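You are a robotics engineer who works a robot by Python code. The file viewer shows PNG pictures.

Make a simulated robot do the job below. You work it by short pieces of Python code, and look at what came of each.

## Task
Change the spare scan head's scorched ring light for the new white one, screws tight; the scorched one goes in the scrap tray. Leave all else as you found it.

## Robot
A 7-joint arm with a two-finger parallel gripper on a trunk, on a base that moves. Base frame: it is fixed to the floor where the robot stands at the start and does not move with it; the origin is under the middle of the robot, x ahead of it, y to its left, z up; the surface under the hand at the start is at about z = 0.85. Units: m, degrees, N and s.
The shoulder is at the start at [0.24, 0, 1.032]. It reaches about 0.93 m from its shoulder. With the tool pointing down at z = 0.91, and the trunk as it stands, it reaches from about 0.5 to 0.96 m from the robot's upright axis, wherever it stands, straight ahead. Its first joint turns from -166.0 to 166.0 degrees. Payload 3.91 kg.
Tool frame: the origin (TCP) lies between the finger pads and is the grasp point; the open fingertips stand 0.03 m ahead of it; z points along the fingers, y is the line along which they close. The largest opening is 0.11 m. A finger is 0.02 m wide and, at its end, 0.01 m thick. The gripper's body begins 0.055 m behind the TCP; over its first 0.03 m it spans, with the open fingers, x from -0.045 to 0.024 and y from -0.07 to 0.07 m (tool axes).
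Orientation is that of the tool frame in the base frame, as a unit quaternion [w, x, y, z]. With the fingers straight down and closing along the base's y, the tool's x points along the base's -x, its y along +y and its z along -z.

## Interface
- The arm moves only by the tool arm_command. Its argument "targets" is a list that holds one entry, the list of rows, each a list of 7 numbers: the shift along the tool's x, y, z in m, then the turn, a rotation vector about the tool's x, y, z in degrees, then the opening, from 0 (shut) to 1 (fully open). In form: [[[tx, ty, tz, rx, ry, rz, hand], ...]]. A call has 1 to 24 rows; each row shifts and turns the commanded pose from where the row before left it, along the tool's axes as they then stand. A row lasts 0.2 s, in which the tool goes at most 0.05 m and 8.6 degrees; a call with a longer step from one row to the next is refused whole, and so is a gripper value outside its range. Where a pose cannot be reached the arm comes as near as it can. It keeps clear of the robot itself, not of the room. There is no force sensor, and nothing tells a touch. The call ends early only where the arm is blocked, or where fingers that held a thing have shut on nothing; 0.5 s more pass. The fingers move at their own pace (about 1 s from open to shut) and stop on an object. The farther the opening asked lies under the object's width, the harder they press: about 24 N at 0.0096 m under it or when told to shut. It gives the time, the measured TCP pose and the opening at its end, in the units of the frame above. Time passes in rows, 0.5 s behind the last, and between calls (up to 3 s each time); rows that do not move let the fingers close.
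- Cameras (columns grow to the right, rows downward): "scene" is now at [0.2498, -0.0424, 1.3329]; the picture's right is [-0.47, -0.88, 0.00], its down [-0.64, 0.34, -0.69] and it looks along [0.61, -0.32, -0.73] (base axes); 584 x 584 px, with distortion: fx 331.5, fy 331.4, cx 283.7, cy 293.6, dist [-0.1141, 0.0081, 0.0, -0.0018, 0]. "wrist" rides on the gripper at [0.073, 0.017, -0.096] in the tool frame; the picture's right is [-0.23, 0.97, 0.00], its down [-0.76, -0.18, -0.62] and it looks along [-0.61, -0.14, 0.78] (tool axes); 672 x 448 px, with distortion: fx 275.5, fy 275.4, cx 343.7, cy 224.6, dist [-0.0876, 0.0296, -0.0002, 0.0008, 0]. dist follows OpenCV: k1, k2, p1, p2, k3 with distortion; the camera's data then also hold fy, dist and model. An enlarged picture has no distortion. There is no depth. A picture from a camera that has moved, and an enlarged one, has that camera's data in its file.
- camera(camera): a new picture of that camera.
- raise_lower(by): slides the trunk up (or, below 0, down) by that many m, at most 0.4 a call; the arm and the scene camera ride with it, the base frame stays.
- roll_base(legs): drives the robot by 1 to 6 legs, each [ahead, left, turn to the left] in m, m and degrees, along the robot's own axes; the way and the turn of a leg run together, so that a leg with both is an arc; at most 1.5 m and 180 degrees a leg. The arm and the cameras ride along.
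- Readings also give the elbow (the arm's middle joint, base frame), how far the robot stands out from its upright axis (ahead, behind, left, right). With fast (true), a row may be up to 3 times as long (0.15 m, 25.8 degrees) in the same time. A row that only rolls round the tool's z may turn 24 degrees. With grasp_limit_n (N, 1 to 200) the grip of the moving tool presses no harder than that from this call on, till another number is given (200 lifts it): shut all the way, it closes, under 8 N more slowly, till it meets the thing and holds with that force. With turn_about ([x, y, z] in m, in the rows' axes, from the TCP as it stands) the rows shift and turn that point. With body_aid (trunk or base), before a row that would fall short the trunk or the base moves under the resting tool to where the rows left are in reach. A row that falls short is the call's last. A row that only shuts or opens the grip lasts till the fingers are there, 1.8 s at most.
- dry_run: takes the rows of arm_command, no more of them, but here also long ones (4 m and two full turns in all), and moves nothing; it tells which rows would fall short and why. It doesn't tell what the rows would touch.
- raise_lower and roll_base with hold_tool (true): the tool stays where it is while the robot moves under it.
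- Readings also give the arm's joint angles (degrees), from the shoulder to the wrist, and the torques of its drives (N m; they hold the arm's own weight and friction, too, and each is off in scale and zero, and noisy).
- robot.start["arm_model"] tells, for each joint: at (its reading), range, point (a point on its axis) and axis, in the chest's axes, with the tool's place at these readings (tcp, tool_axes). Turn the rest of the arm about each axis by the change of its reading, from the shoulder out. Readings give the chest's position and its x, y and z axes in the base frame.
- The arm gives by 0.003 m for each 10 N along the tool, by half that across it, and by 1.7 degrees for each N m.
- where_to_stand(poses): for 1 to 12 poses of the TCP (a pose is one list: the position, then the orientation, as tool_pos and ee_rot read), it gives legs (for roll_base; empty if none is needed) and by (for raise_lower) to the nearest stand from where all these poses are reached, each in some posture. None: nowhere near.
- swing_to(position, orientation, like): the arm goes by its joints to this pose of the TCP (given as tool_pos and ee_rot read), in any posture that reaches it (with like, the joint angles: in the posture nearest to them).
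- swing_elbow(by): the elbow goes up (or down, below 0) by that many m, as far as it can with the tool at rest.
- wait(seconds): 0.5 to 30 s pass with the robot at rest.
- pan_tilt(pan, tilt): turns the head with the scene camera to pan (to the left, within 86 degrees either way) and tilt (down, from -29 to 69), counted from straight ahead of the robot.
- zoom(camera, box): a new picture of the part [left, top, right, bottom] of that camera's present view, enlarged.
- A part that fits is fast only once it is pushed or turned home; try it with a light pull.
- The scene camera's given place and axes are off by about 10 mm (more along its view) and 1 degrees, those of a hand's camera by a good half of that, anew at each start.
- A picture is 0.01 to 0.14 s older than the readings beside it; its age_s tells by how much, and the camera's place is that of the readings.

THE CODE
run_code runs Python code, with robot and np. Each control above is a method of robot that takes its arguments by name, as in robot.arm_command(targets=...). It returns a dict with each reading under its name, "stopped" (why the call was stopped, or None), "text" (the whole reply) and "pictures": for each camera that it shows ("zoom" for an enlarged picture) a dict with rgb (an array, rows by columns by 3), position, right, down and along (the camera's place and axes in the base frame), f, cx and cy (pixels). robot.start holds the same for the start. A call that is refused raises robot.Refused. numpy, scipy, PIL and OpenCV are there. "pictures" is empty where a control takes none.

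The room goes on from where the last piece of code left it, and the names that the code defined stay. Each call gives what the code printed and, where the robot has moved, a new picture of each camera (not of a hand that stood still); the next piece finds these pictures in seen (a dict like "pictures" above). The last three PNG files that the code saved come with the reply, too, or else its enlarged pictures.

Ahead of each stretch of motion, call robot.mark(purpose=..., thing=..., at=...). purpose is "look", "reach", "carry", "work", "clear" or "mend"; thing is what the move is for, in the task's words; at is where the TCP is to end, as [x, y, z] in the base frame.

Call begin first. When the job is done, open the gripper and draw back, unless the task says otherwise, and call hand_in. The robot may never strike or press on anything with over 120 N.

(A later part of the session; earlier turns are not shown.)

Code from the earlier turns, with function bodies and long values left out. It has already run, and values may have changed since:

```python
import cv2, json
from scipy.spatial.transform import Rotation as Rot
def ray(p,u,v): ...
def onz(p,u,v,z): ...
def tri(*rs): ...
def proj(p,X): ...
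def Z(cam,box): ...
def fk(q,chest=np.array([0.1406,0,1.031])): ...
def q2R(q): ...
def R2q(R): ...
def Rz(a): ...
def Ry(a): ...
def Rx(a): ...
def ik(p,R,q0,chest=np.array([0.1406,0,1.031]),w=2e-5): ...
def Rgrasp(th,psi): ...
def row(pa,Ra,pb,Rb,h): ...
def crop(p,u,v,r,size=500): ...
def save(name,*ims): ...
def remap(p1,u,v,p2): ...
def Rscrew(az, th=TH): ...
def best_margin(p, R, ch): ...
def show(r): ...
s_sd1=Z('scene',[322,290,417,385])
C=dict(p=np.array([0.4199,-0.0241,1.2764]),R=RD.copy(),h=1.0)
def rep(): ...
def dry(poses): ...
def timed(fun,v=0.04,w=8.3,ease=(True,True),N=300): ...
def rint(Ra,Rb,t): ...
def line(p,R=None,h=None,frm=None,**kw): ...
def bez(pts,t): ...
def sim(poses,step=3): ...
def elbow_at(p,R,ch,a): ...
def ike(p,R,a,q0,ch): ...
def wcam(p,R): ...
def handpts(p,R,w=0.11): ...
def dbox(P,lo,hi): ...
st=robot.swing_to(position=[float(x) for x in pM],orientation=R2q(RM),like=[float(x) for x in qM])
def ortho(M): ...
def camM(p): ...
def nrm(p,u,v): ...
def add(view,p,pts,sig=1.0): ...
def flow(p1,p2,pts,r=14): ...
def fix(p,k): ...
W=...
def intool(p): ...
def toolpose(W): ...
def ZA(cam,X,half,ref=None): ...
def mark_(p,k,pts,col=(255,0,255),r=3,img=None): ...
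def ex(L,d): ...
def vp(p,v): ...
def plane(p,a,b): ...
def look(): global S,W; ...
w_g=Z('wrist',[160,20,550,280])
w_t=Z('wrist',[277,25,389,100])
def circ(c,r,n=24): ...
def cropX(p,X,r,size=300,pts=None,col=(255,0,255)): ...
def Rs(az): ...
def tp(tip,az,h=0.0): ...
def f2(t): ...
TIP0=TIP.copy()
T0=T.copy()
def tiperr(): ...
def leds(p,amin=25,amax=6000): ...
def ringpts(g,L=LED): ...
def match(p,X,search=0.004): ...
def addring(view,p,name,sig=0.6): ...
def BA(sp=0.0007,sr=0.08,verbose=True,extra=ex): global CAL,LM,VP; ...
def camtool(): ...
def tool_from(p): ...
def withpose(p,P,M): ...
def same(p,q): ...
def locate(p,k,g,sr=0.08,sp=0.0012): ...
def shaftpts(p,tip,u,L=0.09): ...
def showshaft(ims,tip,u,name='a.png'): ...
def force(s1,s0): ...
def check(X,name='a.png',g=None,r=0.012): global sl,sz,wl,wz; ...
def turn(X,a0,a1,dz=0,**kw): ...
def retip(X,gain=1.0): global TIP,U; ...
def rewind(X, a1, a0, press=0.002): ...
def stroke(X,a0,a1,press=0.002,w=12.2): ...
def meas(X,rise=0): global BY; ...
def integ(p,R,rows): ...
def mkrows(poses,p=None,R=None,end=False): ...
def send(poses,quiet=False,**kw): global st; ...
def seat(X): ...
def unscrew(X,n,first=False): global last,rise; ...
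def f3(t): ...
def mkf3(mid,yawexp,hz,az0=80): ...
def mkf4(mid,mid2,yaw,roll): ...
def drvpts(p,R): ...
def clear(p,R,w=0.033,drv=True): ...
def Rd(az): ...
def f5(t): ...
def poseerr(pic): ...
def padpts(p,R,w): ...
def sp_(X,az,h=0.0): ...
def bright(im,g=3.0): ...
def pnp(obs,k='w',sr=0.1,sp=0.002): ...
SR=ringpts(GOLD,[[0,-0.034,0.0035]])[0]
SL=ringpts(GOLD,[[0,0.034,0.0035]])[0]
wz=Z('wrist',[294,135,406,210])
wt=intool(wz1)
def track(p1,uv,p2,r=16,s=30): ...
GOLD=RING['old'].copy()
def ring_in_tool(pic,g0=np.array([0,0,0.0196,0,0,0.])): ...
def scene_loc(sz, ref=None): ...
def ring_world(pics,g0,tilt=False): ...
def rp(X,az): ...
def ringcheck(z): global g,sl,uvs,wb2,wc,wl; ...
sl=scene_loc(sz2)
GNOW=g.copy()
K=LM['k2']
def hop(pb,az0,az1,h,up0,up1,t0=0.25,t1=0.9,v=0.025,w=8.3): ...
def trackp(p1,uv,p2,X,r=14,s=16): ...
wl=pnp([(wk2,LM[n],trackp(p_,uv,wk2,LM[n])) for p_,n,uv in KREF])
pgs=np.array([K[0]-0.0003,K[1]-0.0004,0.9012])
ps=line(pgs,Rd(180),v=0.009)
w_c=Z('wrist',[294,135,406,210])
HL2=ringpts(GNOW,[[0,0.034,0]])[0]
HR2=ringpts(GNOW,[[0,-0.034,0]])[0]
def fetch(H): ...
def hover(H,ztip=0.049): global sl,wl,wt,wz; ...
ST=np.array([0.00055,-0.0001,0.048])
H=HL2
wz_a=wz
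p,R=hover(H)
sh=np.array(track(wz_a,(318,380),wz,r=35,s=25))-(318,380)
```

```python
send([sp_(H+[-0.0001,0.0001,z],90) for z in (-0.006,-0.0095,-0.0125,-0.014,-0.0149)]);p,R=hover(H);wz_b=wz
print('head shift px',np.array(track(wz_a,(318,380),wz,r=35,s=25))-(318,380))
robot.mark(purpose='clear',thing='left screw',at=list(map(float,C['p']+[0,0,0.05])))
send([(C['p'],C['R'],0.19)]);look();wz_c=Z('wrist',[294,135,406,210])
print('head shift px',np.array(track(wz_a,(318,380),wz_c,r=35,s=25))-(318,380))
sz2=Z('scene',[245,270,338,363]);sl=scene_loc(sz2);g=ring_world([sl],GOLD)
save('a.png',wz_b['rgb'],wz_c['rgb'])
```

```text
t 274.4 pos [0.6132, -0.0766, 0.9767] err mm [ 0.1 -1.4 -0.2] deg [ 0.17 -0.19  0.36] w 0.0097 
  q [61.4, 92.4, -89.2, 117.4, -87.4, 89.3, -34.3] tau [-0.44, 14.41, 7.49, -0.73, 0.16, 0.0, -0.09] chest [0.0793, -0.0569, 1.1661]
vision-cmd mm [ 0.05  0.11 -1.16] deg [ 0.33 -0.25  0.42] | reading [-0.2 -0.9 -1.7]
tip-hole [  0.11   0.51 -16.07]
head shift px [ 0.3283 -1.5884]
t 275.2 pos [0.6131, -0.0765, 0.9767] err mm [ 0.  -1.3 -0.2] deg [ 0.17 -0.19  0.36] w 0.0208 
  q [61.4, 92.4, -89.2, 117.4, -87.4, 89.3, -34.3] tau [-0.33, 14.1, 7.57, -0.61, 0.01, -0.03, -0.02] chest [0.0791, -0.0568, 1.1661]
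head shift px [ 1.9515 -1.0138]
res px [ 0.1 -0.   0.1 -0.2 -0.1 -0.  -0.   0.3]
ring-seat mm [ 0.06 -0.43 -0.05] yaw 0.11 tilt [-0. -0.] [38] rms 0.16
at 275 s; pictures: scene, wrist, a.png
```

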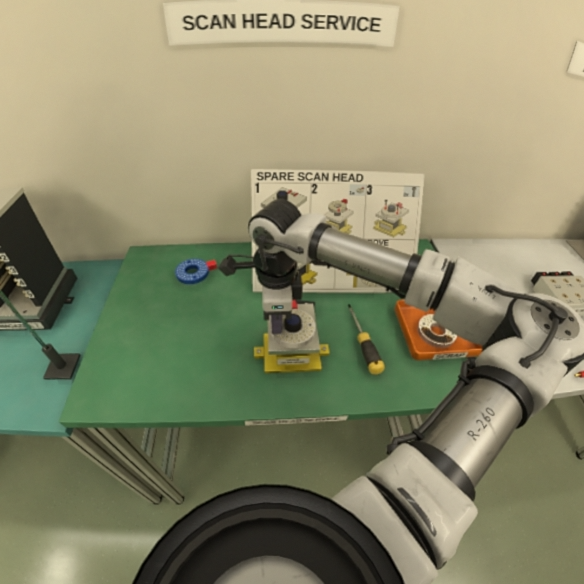

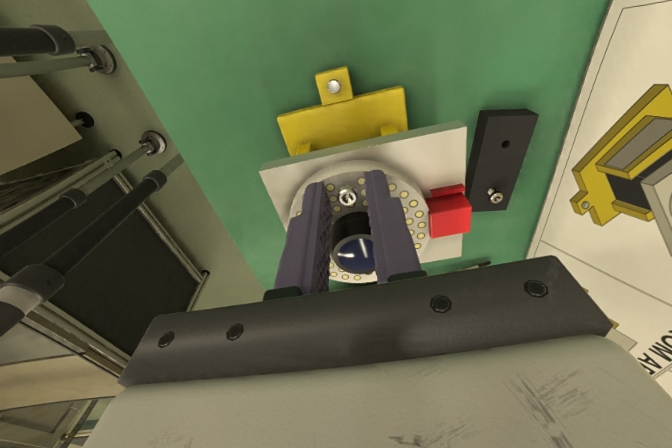

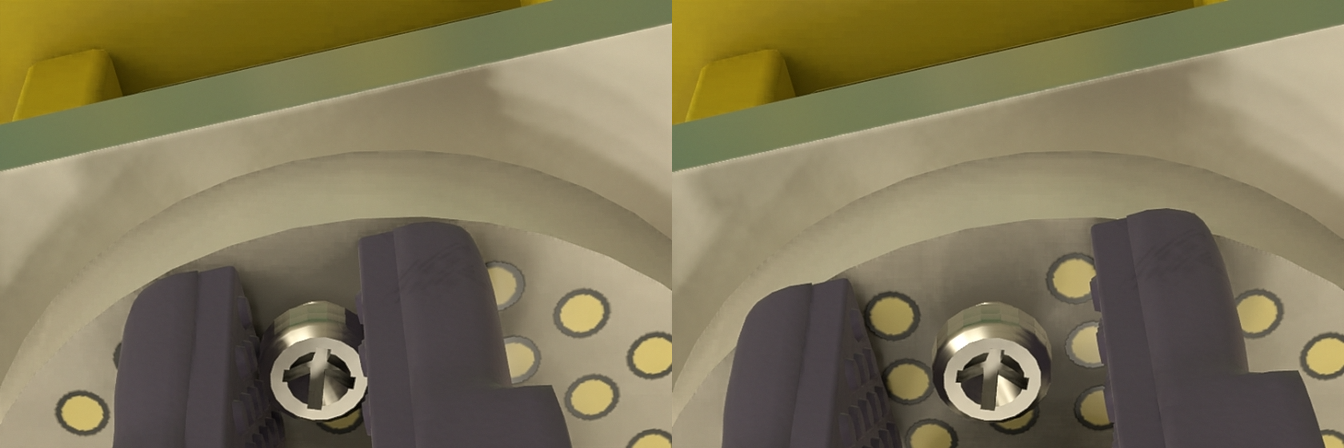

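```python
K=LM['k1'];pk=np.array([K[0]-0.0003,K[1]-0.0008,0.918])
ps=hop(pk,90,180,0.19,0.07,0.16,0.12,0.72,v=0.025);print(len(ps),np.array([clear(p,R,h*0.11,False)[0] for p,R,h in ps]).round(3))
robot.mark(purpose='reach',thing='right screw',at=[float(K[0]),float(K[1]),0.902])
send(ps+[ps[-1]]);look()
wk2=ZA('wrist',(LM['k1']+LM['k2'])/2,110,W);wz2=Z('wrist',[294,135,406,210])
save('a.png',bright(mark_(wk2,'w',[LM[k] for k in LM if k[0]=='k']),1.3),bright(mark_(intool(wz2),None,[[0,0,0.041]]),1.3))
```

```text
18 [0.    0.012 0.021 0.029 0.035 0.041 0.045 0.047 0.047 0.044 0.039 0.032 0.026 0.026 0.03  0.032 0.025 0.021]
t 279.1 pos [0.7316, -0.1497, 0.9172] err mm [-0.2  0.2 -0.8] deg [ 0.35 -0.03  0.15] w 0.0208 
  q [54.4, 85.3, -91.4, 89.2, -94.6, 88.3, -145.2] tau [0.25, 17.31, 7.73, 0.24, -0.06, -0.07, -0.01] chest [0.0782, -0.0572, 1.1663]
at 279 s; pictures: scene, wrist, a.png
```

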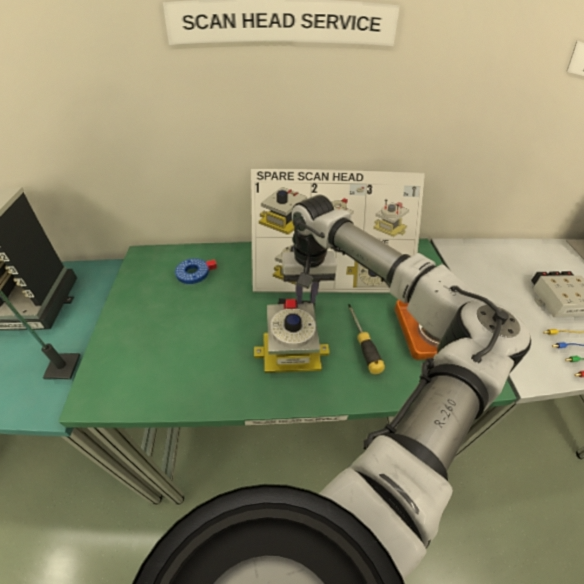

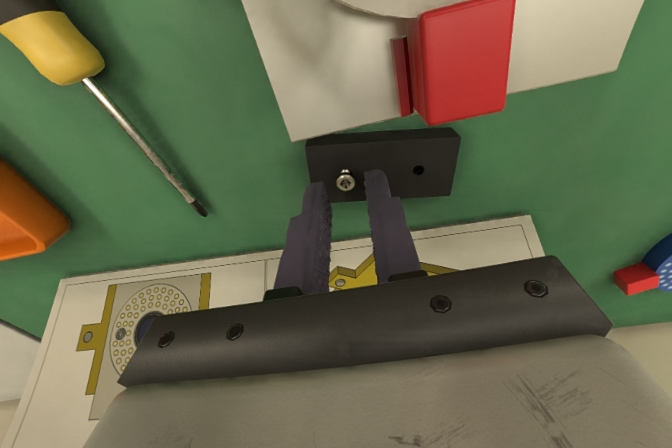

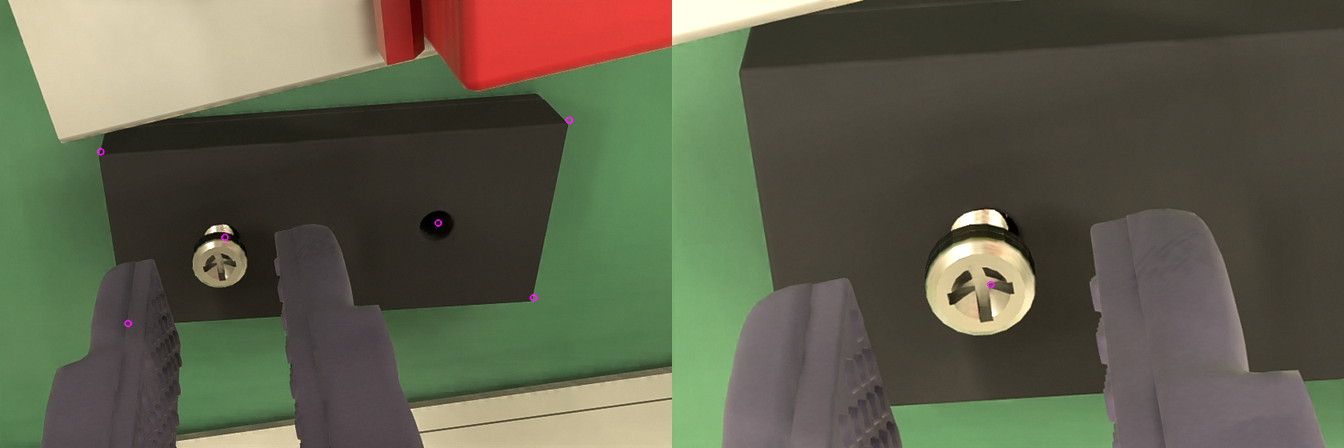

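```python
wl=pnp([(wk2,LM['k2'],(436,225)),(wk2,LM['kNL'],(568.5,123)),(wk2,LM['kFL'],(533,301)),(wz2,LM['kNR'],(739.5-672,72))]);p,R=poseerr(wl)
hd=onz(same(wz2,wl),980-672,293,0.877);print('head',(hd-K)*1e3)
C['p']=C['p']+(p-C['p'])*[0.8,0.6,0.6];C['R']=Rx(0.2)@C['R']
pgs=np.array([hd[0],hd[1]+0.0003,0.9015]);ps=line(pgs,Rd(180),v=0.009);send(ps+[ps[-1],(pgs,Rd(180),0.0)])
w_c=Z('wrist',[294,135,406,210]);ST=np.array([0,-0.0001,0.0488]);H=HR2
robot.mark(purpose='carry',thing='right screw',at=list(map(float,HR2+[0,0,0.034])))
if abs(st['width']-0.010)<0.001:
    fetch(HR2);p,R=hover(HR2);save('b.png',w_c['rgb'],wz['rgb'])
```

```text
res px [ 1.1  1.1 -0.5  0.4 -0.3 -0.5 -0.1 -0.5]
vision-cmd mm [-0.71  0.78 -1.14] deg [ 0.33  0.05 -0.1 ] | reading [-0.2  0.5 -0.5]
head [-1.0184 -0.8247 12.0153]
t 280.9 pos [0.7319, -0.1504, 0.9016] err mm [ 0.8 -0.8  0.1] deg [ 0.35 -0.03  0.03] w 0.0103 
  q [54.4, 84.2, -92.7, 88.8, -95.6, 87.1, -145.4] tau [-0.21, 17.74, 7.97, 0.68, 0.02, -0.03, -0.05] chest [0.0781, -0.0572, 1.1663]
19 0.0148
t 285.1 pos [0.614, -0.1435, 0.9971] err mm [ 0.6 -0.8  0.4] deg [ 0.01 -0.03  0.03] w 0.0103 
  q [69.0, 93.3, -86.9, 115.2, -85.6, 91.4, -43.8] tau [-0.03, 14.32, 7.83, -0.51, -0.02, -0.05, -0.06] chest [0.0786, -0.0558, 1.1689]
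vision-cmd mm [ 1.21  0.04 -0.57] deg [ 0.19 -0.1   0.19] | reading [-0.2 -1.  -1.5]
tip-hole [1.24 0.22 3.44]
at 285 s; pictures: scene, wrist, a.png, b.png
```

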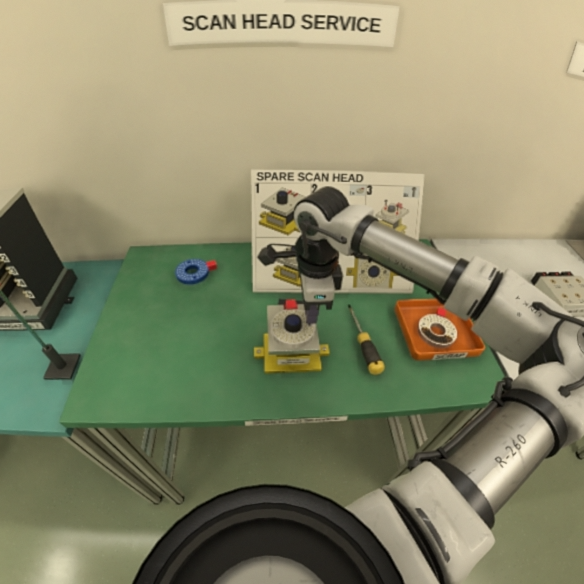

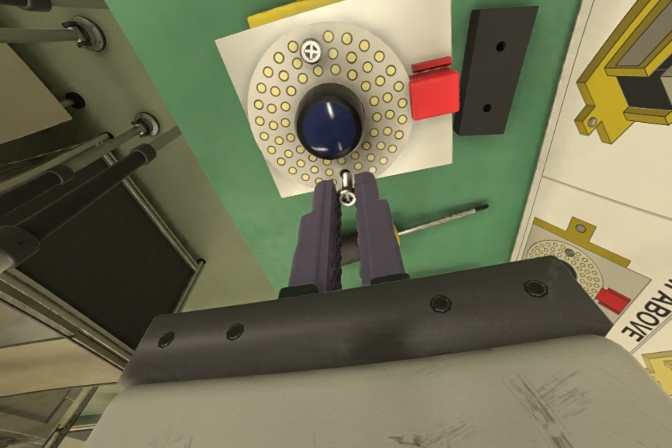

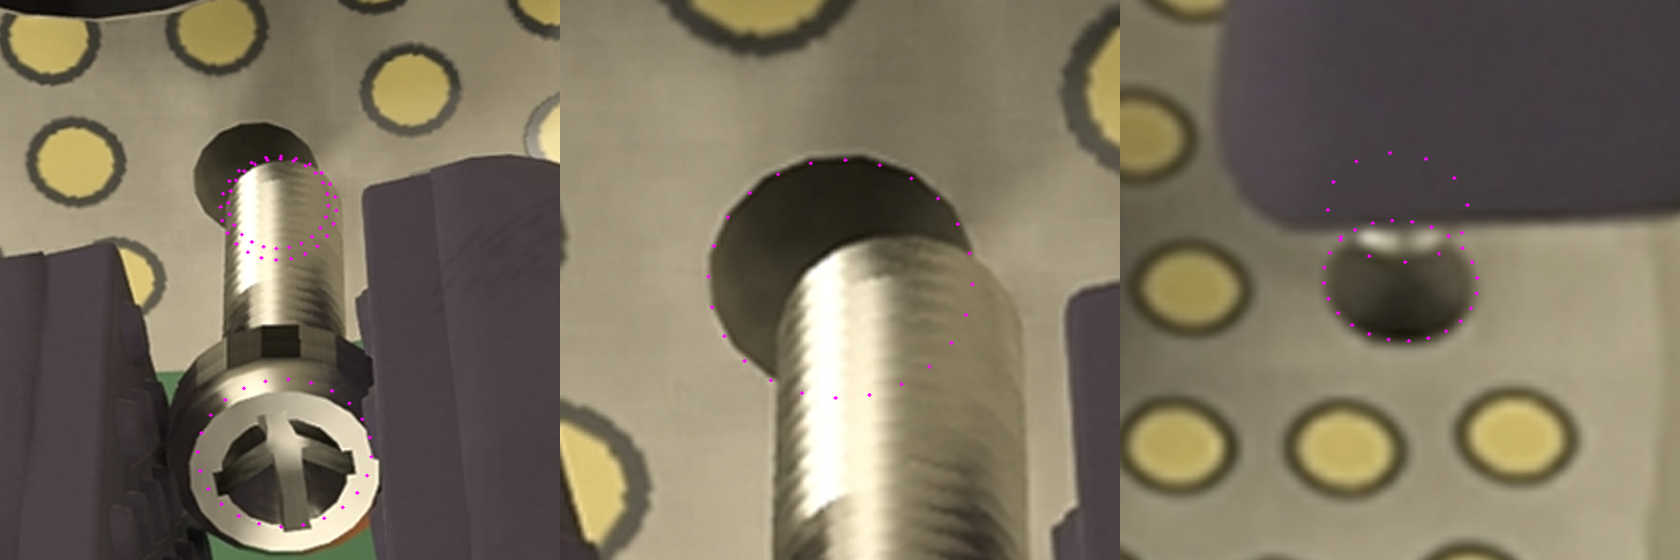

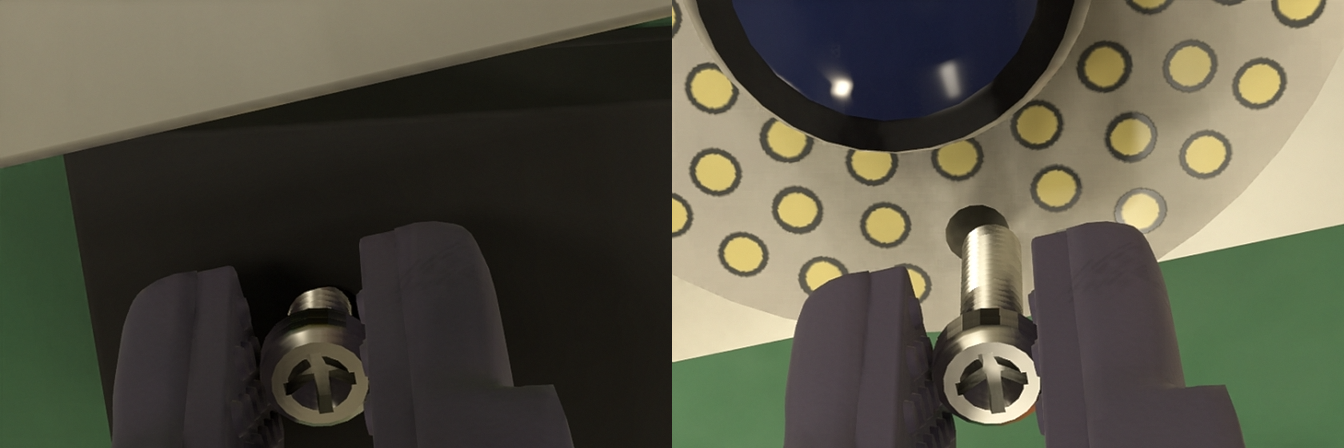

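```python
ST=np.array([-0.0001,0.0001,0.0485]);wz_a=wz
C['p']=p+R@ST-C['R']@ST+np.array([-0.0001,-0.0003,0.0002])
send([sp_(H+[0,0,z],90) for z in (0.002,0.001,0.0008)]);p,R=hover(H)
```

```text
t 285.8 pos [0.6132, -0.1437, 0.9934] err mm [-0.  -1.1  0.2] deg [ 0.17 -0.03  0.2 ] w 0.0103 
  q [69.2, 93.1, -87.1, 115.4, -85.9, 91.2, -43.8] tau [-0.72, 13.98, 7.77, -0.61, -0.03, -0.06, -0.06] chest [0.0785, -0.0559, 1.1689]
vision-cmd mm [ 0.26 -0.1   0.17] deg [ 0.15 -0.13  0.25] | reading [-1.1 -1.3 -0.5]
tip-hole [0.3  0.04 1.01]
at 286 s; pictures: scene, wrist, a.png
```

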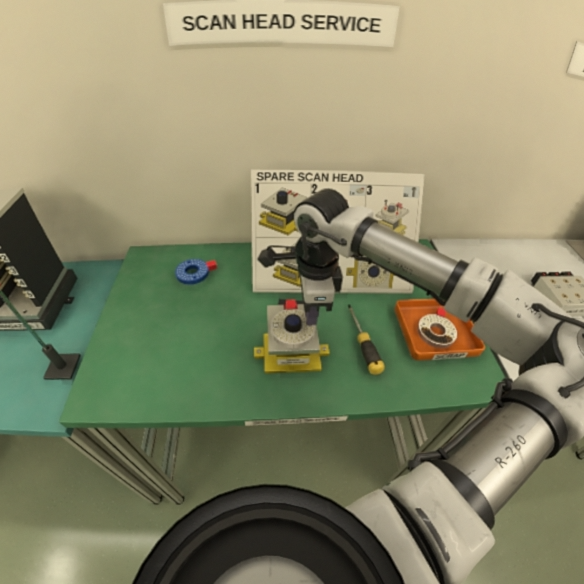

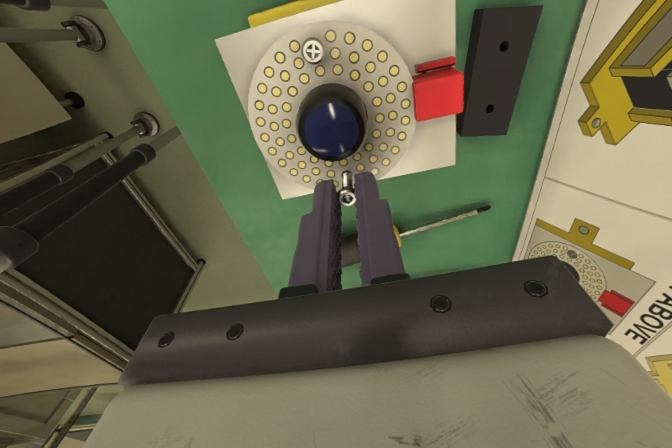

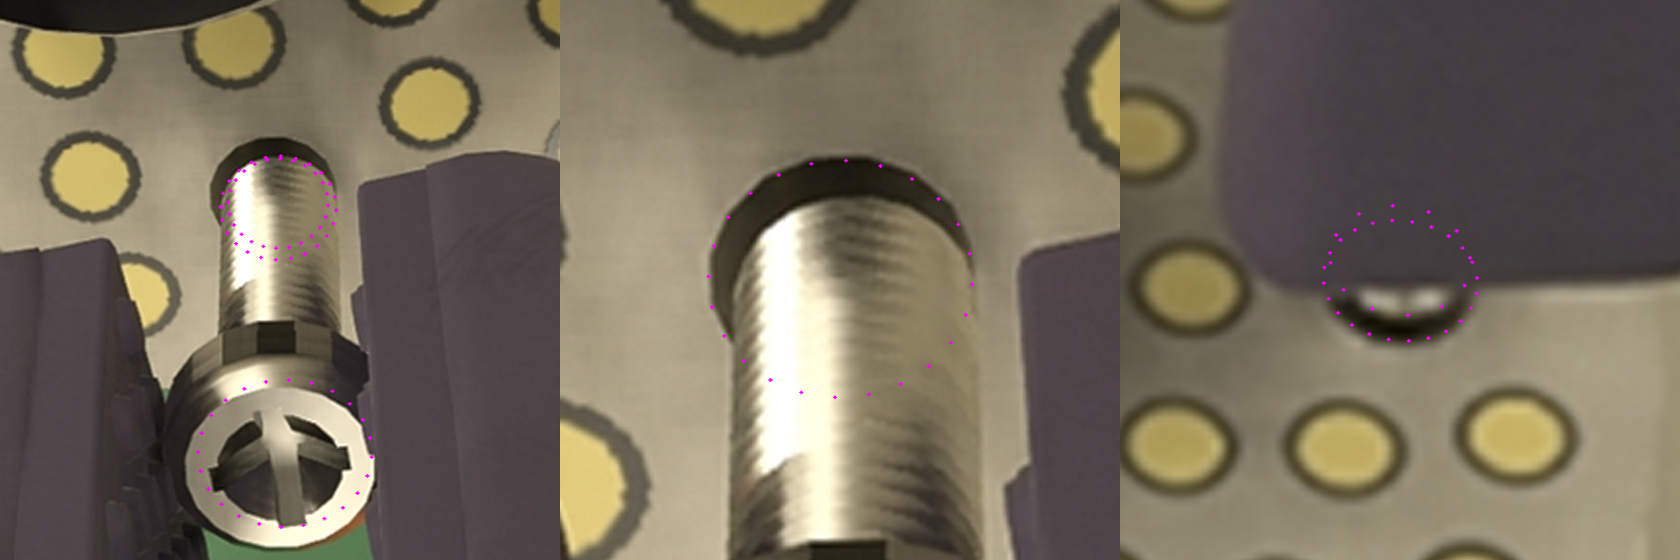

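```python
send([sp_(H+[-0.0002,0.0,z],90) for z in (0.0,-0.0015,-0.0035)]);look();wz=Z('wrist',[294,135,406,210])
sh=np.array(track(wz_a,(318,382),wz,r=35,s=25))-(318,382);print('head shift px',sh)
if np.abs(sh).max()<4:
    send([sp_(H+[-0.0002,0.0001,z],90) for z in (-0.0065,-0.01,-0.013,-0.0145,-0.0155)]);p,R=hover(H);wz_b=wz
    sh=np.array(track(wz_a,(318,382),wz,r=35,s=25))-(318,382);print('head shift px',sh)
    if np.abs(sh).max()<8:
        robot.mark(purpose='clear',thing='right screw',at=list(map(float,C['p']+[0,0,0.05])))
        send([(C['p'],C['R'],0.19)]);look();wz_c=Z('wrist',[294,135,406,210])
        wb=ZA('wrist',GNOW[:3],150,W);wl=locate(wb,'w',GNOW,sp=0.003,sr=0.15);wzL=ZA('wrist',SL+[0,0,0.005],56,W)
        def topview(p,X,r=0.007,n=420):
            g=np.linspace(r,-r,n);xx,yy=np.meshgrid(g,g,indexing='ij');uv=proj(p,np.c_[X[0]+xx.ravel(),X[1]+yy.ravel(),np.full(n*n,X[2])]).astype(np.float32)
            return cv2.remap(np.ascontiguousarray(p['rgb']),uv[:,0].reshape(n,n),uv[:,1].reshape(n,n),cv2.INTER_CUBIC)
        save('a.png',wz_b['rgb'],wz_c['rgb']);save('b.png',topview(same(wzL,wl),SL+[0,0,0.005]),topview(same(wz_c,wl),SR+[0,0,0.005]))
        s_sd9=Z('scene',[322,290,417,385]);save('c.png',mark_(s_sd9,'s',[T0,[0.555,-0.2859,0.8654],LM['sdh']]))
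```

```text
t 286.8 pos [0.6129, -0.143, 0.9889] err mm [-0.1 -0.4  0. ] deg [ 0.17 -0.03  0.2 ] w 0.0103 
  q [69.2, 92.8, -87.6, 115.6, -86.4, 90.9, -43.7] tau [-0.66, 14.22, 7.42, -0.74, 0.03, -0.05, -0.08] chest [0.0785, -0.0559, 1.1689]
head shift px [ 0.0173 -0.0077]
t 288.1 pos [0.6131, -0.1433, 0.9776] err mm [ 0.  -0.8  0.7] deg [ 0.09 -0.11  0.2 ] w 0.0103 
  q [69.3, 92.1, -88.9, 115.8, -87.7, 89.9, -43.6] tau [0.2, 13.69, 7.04, -0.03, 0.29, 0.33, -0.03] chest [0.0787, -0.0558, 1.1689]
vision-cmd mm [0.09 0.19 0.42] deg [ 0.14 -0.22  0.38] | reading [-0.1 -1.5 -0.6]
tip-hole [  0.11   0.42 -15.04]
head shift px [ 0.1566 -0.3786]
t 288.9 pos [0.6124, -0.1431, 0.9785] err mm [-0.7 -0.6  1.6] deg [ 0.09 -0.11  0.2 ] w 0.0209 
  q [69.4, 92.0, -88.9, 116.0, -87.7, 89.9, -43.5] tau [-0.39, 14.4, 7.8, -0.57, 0.06, 0.05, -0.05] chest [0.0785, -0.0559, 1.1689]
at 289 s; pictures: scene, wrist, a.png, b.png, c.png
```

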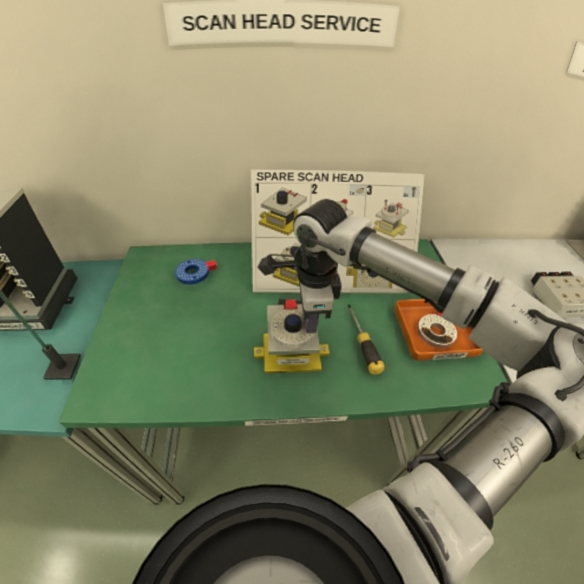

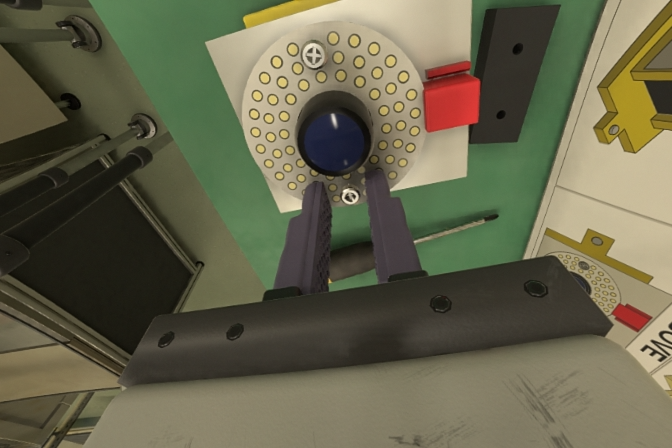

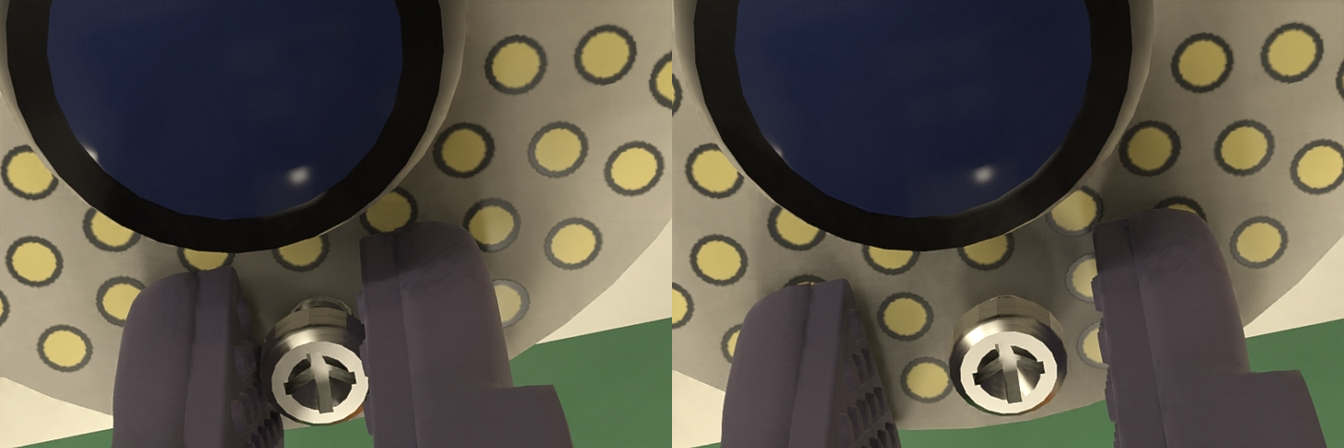

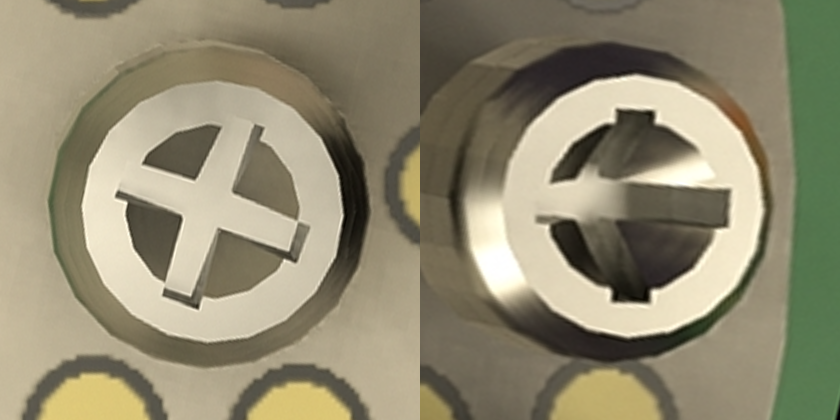

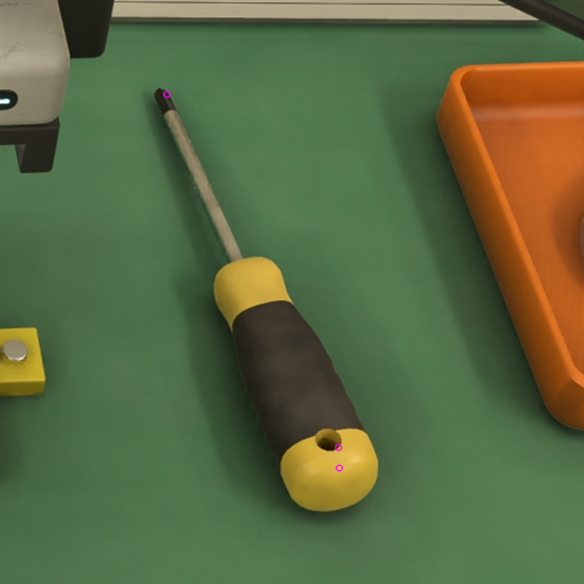

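```python
sf=fix(s_sd9,'s');dT=onz(sf,159.5,88,0.853)-onz(vp(s_sd1,'s1'),167,85,0.853);dH=onz(sf,329,464,0.8654)-onz(vp(s_sd1,'s1'),342,462,0.8654);print(dT,dH)
pP2=np.array([0.566,-0.281,0.925]);RP2=Rgrasp(24,6.2)
pa=C['p'].copy();Ra=C['R'].copy()
def mk6(pI,pit):
    RI=Rgrasp(pit,0)
    A=timed(lambda t:(bez([pa,pa+[0,0,0.09],pI],t),rint(Ra,RI,np.clip((t-0.18)/0.82,0,1)),0.19 if t<0.25 else 0.58),v=0.03,ease=(True,False))
    return A,line(pP2,RP2,0.58,frm=A[-1],ease=(False,True))
for pI,pit in (([0.605,-0.35,1.08],60),([0.60,-0.34,1.05],60),([0.60,-0.33,1.03],60)):
    A,B=mk6(np.array(pI),pit);print(len(A),len(B),dry(A+B)[:110],np.array([clear(p,R,h*0.11,False) for p,R,h in (A+B)[3:]]).min(0))
```

```text
[0.0036 0.0016 0.    ] [0.0029 0.0025 0.    ]
13 6 would fall short: row 18 (row 18: the arm would meet the robot's body; short by 0.023 m and 5.0 degrees; anoth [0.0353 0.2024 0.0537 0.0526]
13 6 would fall short: row 18 (row 18: the arm would meet the robot's body; short by 0.018 m and 5.0 degrees; anoth [0.0316 0.2017 0.0537 0.0524]
13 6 would fall short: row 18 (row 18: the arm would meet the robot's body; short by 0.014 m and 5.0 degrees; anoth [0.0292 0.2009 0.0537 0.0522]
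at 289 s; pictures: scene, wrist
```

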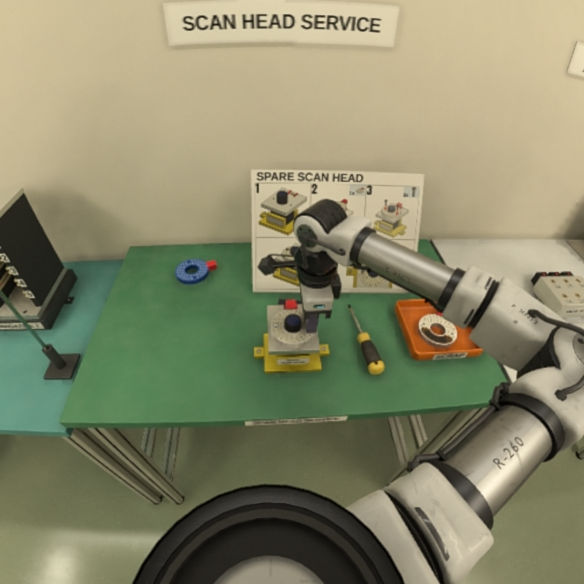

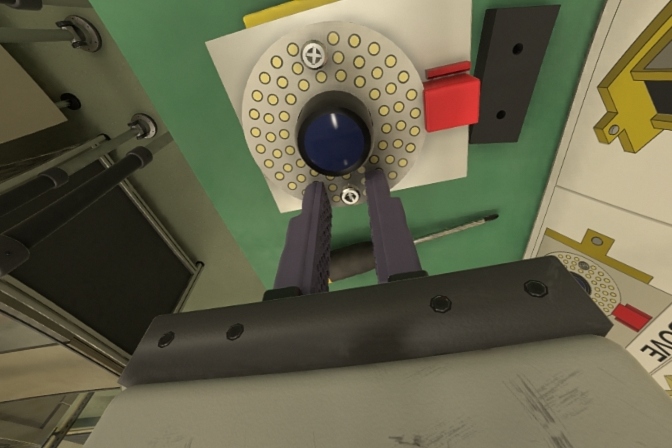

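```python
for pI,pit in (([0.605,-0.35,1.10],60),([0.605,-0.35,1.08],60)):
    A,B=mk6(np.array(pI),pit)
    for pz,v in ((0.935,0.04),(0.925,0.04),(0.925,0.03),(0.935,0.048)):
        B=line([0.567,-0.284,pz],RP2,0.58,frm=A[-1],v=v);print(pI,pz,v,len(A),len(B),dry(A+B+[(np.array([0.573,-0.2817,0.873]),RP2,0.58)])[:90])
```

```text
[0.605, -0.35, 1.1] 0.935 0.04 13 7 would fall short: row 18 (row 18: the arm would meet the robot's body; short by 0.016 m an
[0.605, -0.35, 1.1] 0.925 0.04 13 7 would fall short: row 18, 20, 21 (row 18: the arm would meet the robot's body; short by 0.
[0.605, -0.35, 1.1] 0.925 0.03 13 8 would fall short: row 19, 21, 22 (row 19: the arm would meet the robot's body; short by 0.
[0.605, -0.35, 1.1] 0.935 0.048 13 6 would fall short: row 17, 18, 19, 20 (row 17: the arm would meet the robot's body; short b
[0.605, -0.35, 1.08] 0.935 0.04 13 6 would fall short: row 18, 19, 20 (row 18: the arm would meet the robot's body; short by 0.
[0.605, -0.35, 1.08] 0.925 0.04 13 6 would fall short: row 18, 19, 20 (row 18: the arm would meet the robot's body; short by 0.
[0.605, -0.35, 1.08] 0.925 0.03 13 8 would fall short: row 20, 21, 22 (row 20: the arm would meet the robot's body; short by 0.
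[0.605, -0.35, 1.08] 0.935 0.048 13 6 would fall short: row 18, 19, 20 (row 18: the arm would meet the robot's body; short by 0.
at 289 s; pictures: scene, wrist
```

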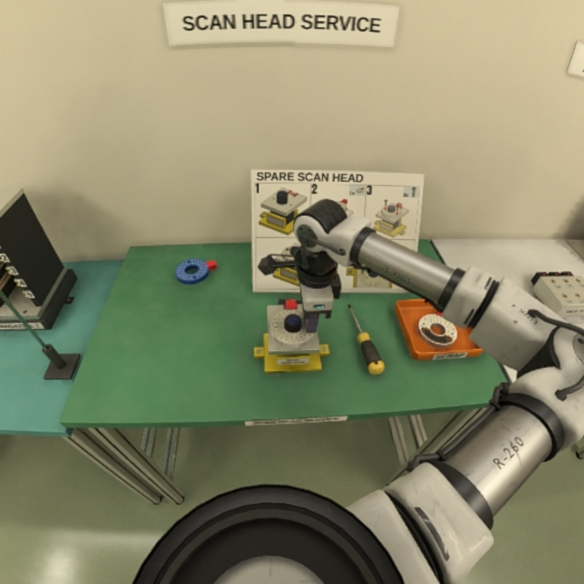

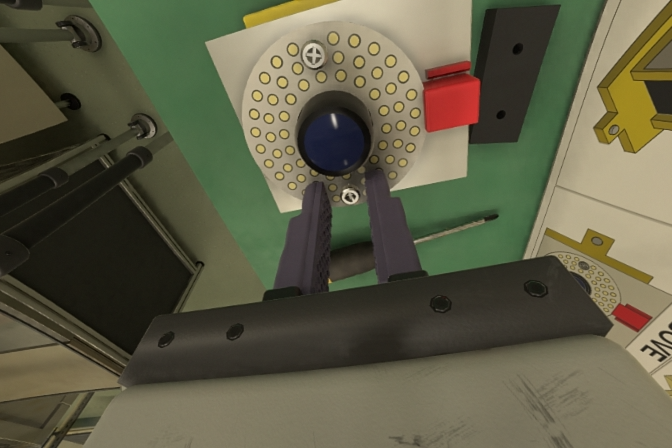

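```python
A,B=mk6(np.array([0.59,-0.35,1.07]),60);t=dry(A);print(t)
robot.mark(purpose='reach',thing='screwdriver',at=[0.573,-0.2817,0.873])
if t=='every row is in reach':
    send(A);qI=np.array(st['joint angles']);ch=np.array(st['chest position']);pP2=np.array([0.562,-0.284,0.93])
    for aP in (35,45,60,75):
        qP,e,E=ike(pP2,RP2,aP,[100,110,-130,130,-55,-28,-38],ch)
        cl=np.array([clear(*fk(qI+(qP-qI)*t,ch)[:2],0.064,False) for t in np.linspace(0,1,21)]).min(0)
        print(qP.round(0),cl.round(3))
    ps=line(pP2,RP2);print(dry(ps+[(np.array([0.573,-0.2817,0.873]),RP2,0.58)]))
```

```text
every row is in reach
t 292.0 pos [0.5875, -0.3509, 1.07] err mm [-2.5 -0.9 -0. ] deg [-0.21 -0.31  0.27] w 0.0637 
  q [101.5, 86.7, -75.4, 118.1, -94.6, 75.4, 16.3] tau [-0.78, 14.67, 7.96, -0.76, -0.13, -0.46, -0.07] chest [0.0784, -0.0559, 1.1691]
[  89.  120. -144.  133.  -58.  -40.  -23.] [0.    0.17  0.051 0.052]
[  97.  114. -136.  133.  -55.  -32.  -32.] [0.    0.179 0.059 0.052]
[ 106.  104. -127.  133.  -44.  -22.  -52.] [0.011 0.194 0.059 0.052]
[ 114.   92. -120.  133.  -12.  -15.  -91.] [0.032 0.207 0.059 0.052]
every row is in reach
at 292 s; pictures: scene, wrist
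```

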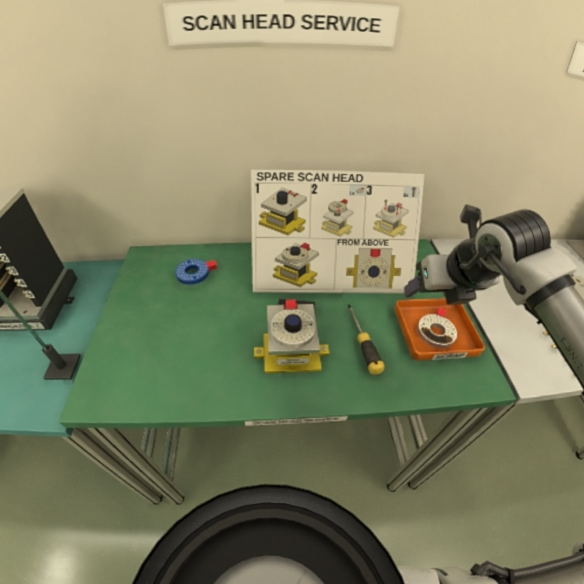

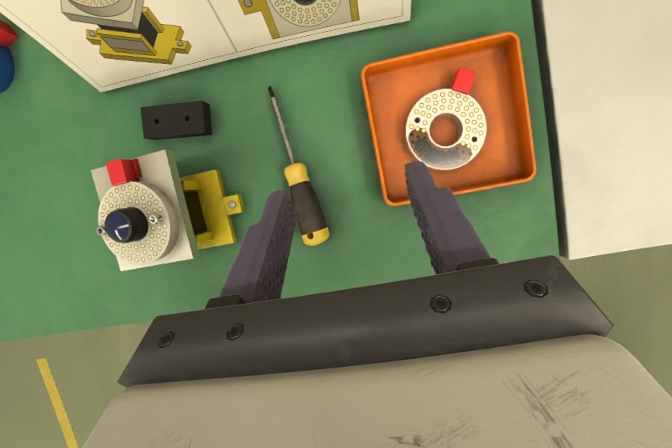

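```python
s_new=Z('scene',[245,280,338,373])
send(ps);look();print(st['elbow'])
w_head12=Z('wrist',[0,85,300,285]);w_sd12=Z('wrist',[200,90,515,300])
wl=locate(w_head12,'w',GNOW,sp=0.002,sr=0.12);p,R=poseerr(wl);ws=same(w_sd12,wl)
A1=np.array([0.742,-0.2635,0.853])+dT;A0=np.array([0.555,-0.2854,0.8657])+dH
save('a.png',mark_(ws,None,[A0+(A1-A0)*t for t in np.linspace(0,1,8)]+[LM['boltR'],LM['k1']]),mark_(wl,None,list(LM.values())))
print(dry(line([0.573,-0.2817,0.8745],RP2,v=0.015)))
```

```text
t 294.9 pos [0.5611, -0.2833, 0.9309] err mm [-0.9  0.7  0.9] deg [-0.47 -0.33  0.15] w 0.0637 
  q [124.5, -7.9, -69.5, 133.3, -131.7, 89.6, -45.5] tau [-0.19, 0.68, -1.34, 6.88, 0.65, -0.65, -0.01] chest [0.0787, -0.057, 1.1656]
[0.2268, -0.0452, 0.8085]
vision-cmd mm [-1.53  0.69 -0.15] deg [-0.34 -0.44  0.27] | reading [-0.5  0.   0.8]
every row is in reach
at 295 s; pictures: scene, wrist, a.png
```

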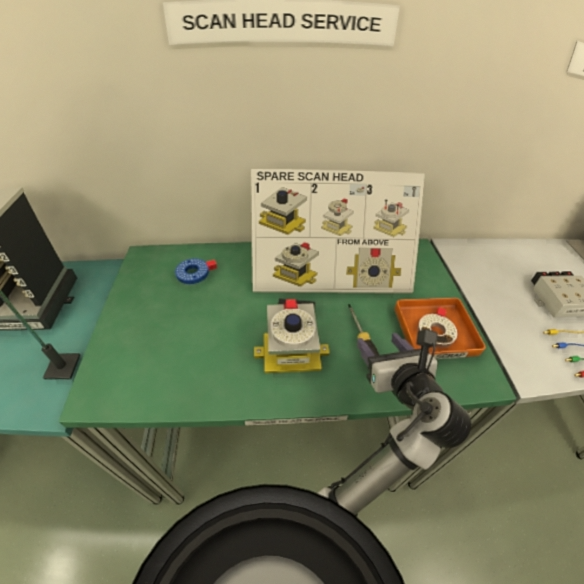

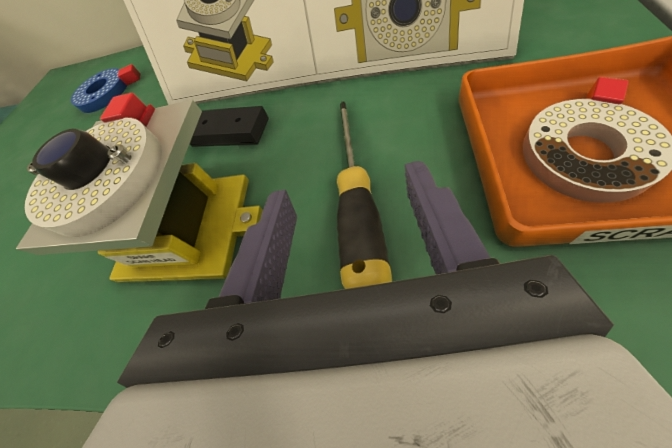

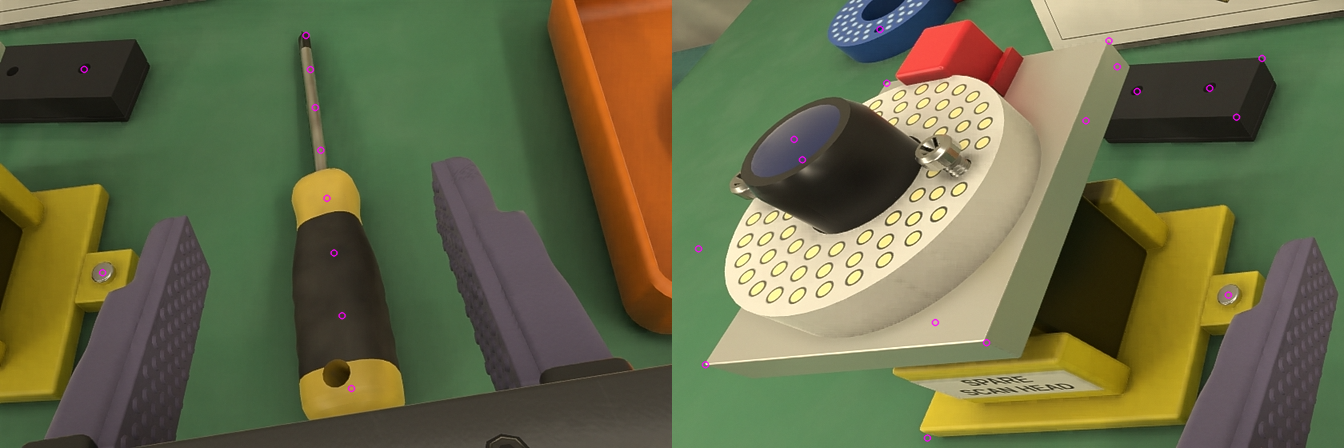

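```python
C['p']=C['p']+np.array([-0.001,0.0004,0.0003]);C['R']=Rot.from_rotvec([-0.3,-0.3,0.2],degrees=True).as_matrix()@C['R']
Rg=Rgrasp(24,6.4);pg=np.array([0.571,-0.2816,0.8732])
ps=line(pg,Rg,0.58,v=0.015);send(ps+[(pg,Rg,0.58),(pg,Rg,0.0)],grasp_limit_n=200);look()
w_g3=Z('wrist',[160,20,550,280]);w_t3=Z('wrist',[277,25,389,100])
d=(A1-A0)/np.linalg.norm(A1-A0);T=A1+d*0.004;TIP=Rg.T@(T-pg);U=Rg.T@d;print(TIP,U)
save('a.png',w_g['rgb'],w_g3['rgb']);save('b.png',cropX(intool(w_t),TIP0,0.012,400,[TIP0]),cropX(intool(w_t3),TIP,0.012,400,shaftpts(intool(w_t3),TIP,U)))
def mk7(az,mid):
    def f(t):
        s=np.clip((t-0.08)/0.92,0,1);R=Rz((az-6.4)*s**1.6)@rint(Rg,Rs(6.4),min(1,s/0.8))
        return bez([T,T+[0,0,0.14],mid,SR+[0,0,0.07],SR+[0,0,0.03]],t)-R@TIP,R,0.0
    return f
for mid in ([0.74,-0.24,1.03],):
    ps=timed(mk7(168,mid),v=0.03,w=8.3);print(len(ps),dry(ps),np.array([clear(p,R) for p,R,h in ps]).round(3)[:,:2].T)
```

```text
t 297.6 pos [0.5714, -0.2825, 0.8739] err mm [ 0.4 -0.9  0.7] deg [0.22 0.34 0.17] w 0.0329 
  q [120.4, -16.2, -61.9, 127.1, -135.1, 88.4, -57.6] tau [-0.45, -1.13, -2.55, 7.22, 1.04, -0.57, -0.07] chest [0.0788, -0.0562, 1.1663]
[ 0.0544 -0.0001  0.1725] [0.3445 0.0006 0.9388]
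28 every row is in reach [[0.066 0.065 0.073 0.094 0.102 0.102 0.099 0.093 0.087 0.081 0.075 0.07  0.065 0.062 0.058 0.054 0.051 0.048 0.044 0.042 0.039 0.036 0.032 0.029 0.024 0.02
  0.017 0.015]
 [0.048 0.06  0.068 0.076 0.084 0.093 0.103 0.114 0.125 0.135 0.145 0.155 0.165 0.175 0.184 0.193 0.201 0.209 0.216 0.222 0.228 0.233 0.237 0.24  0.241 0.242
  0.241 0.24 ]]
at 298 s; pictures: scene, wrist, a.png, b.png
```

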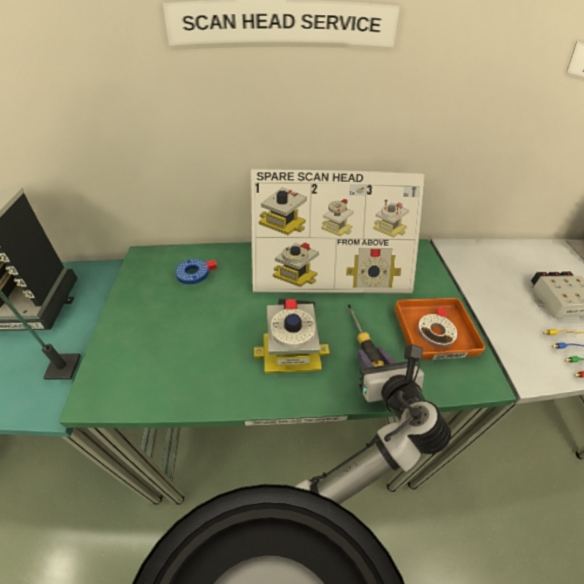

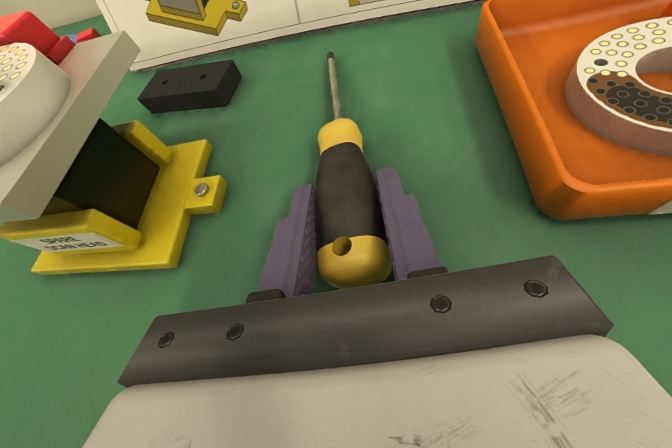

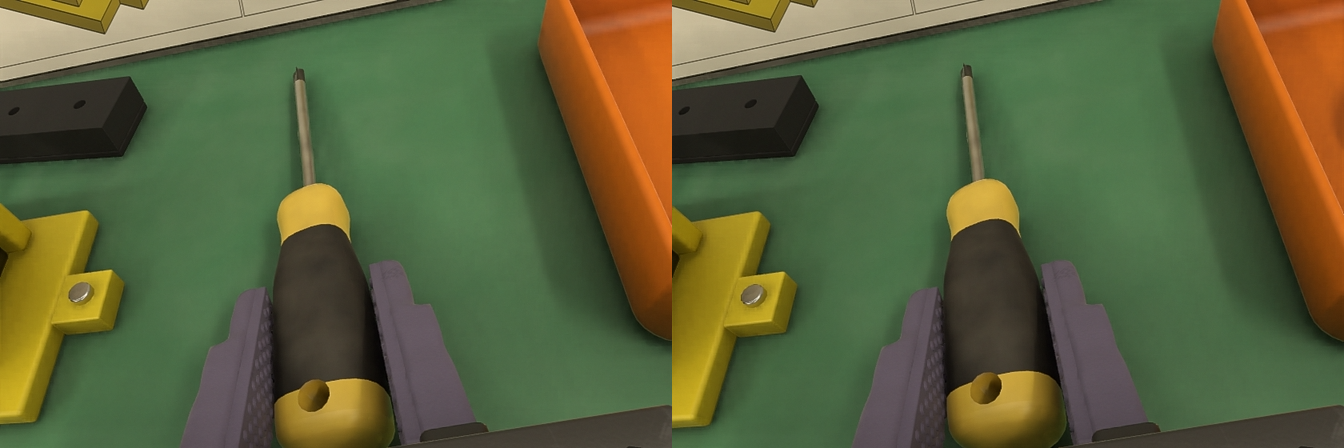

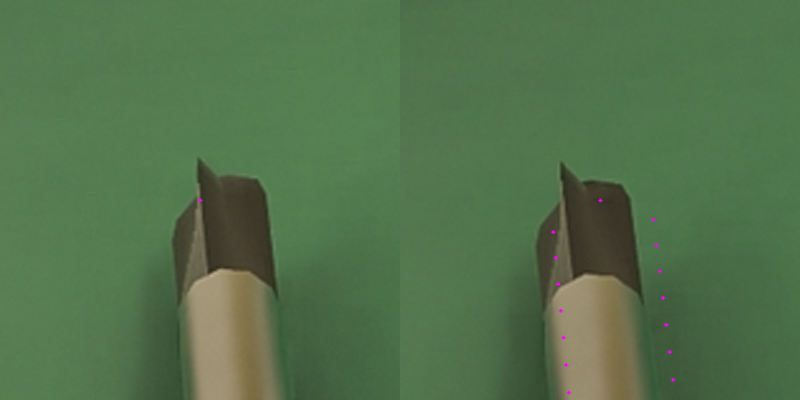

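```python
robot.mark(purpose='carry',thing='screwdriver',at=list(map(float,ps[-1][0])))
send(ps);free=st;look()
wb=Z('wrist',[225,0,441,144]);wl=locate(wb,'w',GNOW,sp=0.002,sr=0.12);p,R=poseerr(wl)
sz=Z('scene',[245,280,338,373]);sl=locate(sz,'s',GNOW,sr=0.02,sp=0.002)
w_sh=same(Z('wrist',[260,30,410,130]),wl);s_sh=same(ZA('scene',p+R@(TIP-0.06*U),47,S),sl)
showshaft([w_sh,s_sh],p+R@TIP,R@U)
```

```text
t 304.3 pos [0.6071, -0.1418, 1.1595] err mm [ 1.9 -1.4  1.4] deg [ 0.15  0.2  -0.17] w 0.033 
  q [74.6, 102.2, -65.8, 122.0, -84.4, 94.3, -117.7] tau [-0.65, 13.43, 7.13, -3.33, -0.3, -0.14, -0.01] chest [0.0793, -0.0576, 1.1664]
vision-cmd mm [ 0.88 -0.85  0.3 ] deg [0.12 0.25 0.02] | reading [ 0.5 -1.8  0.6]
at 304 s; pictures: scene, wrist, a.png
```

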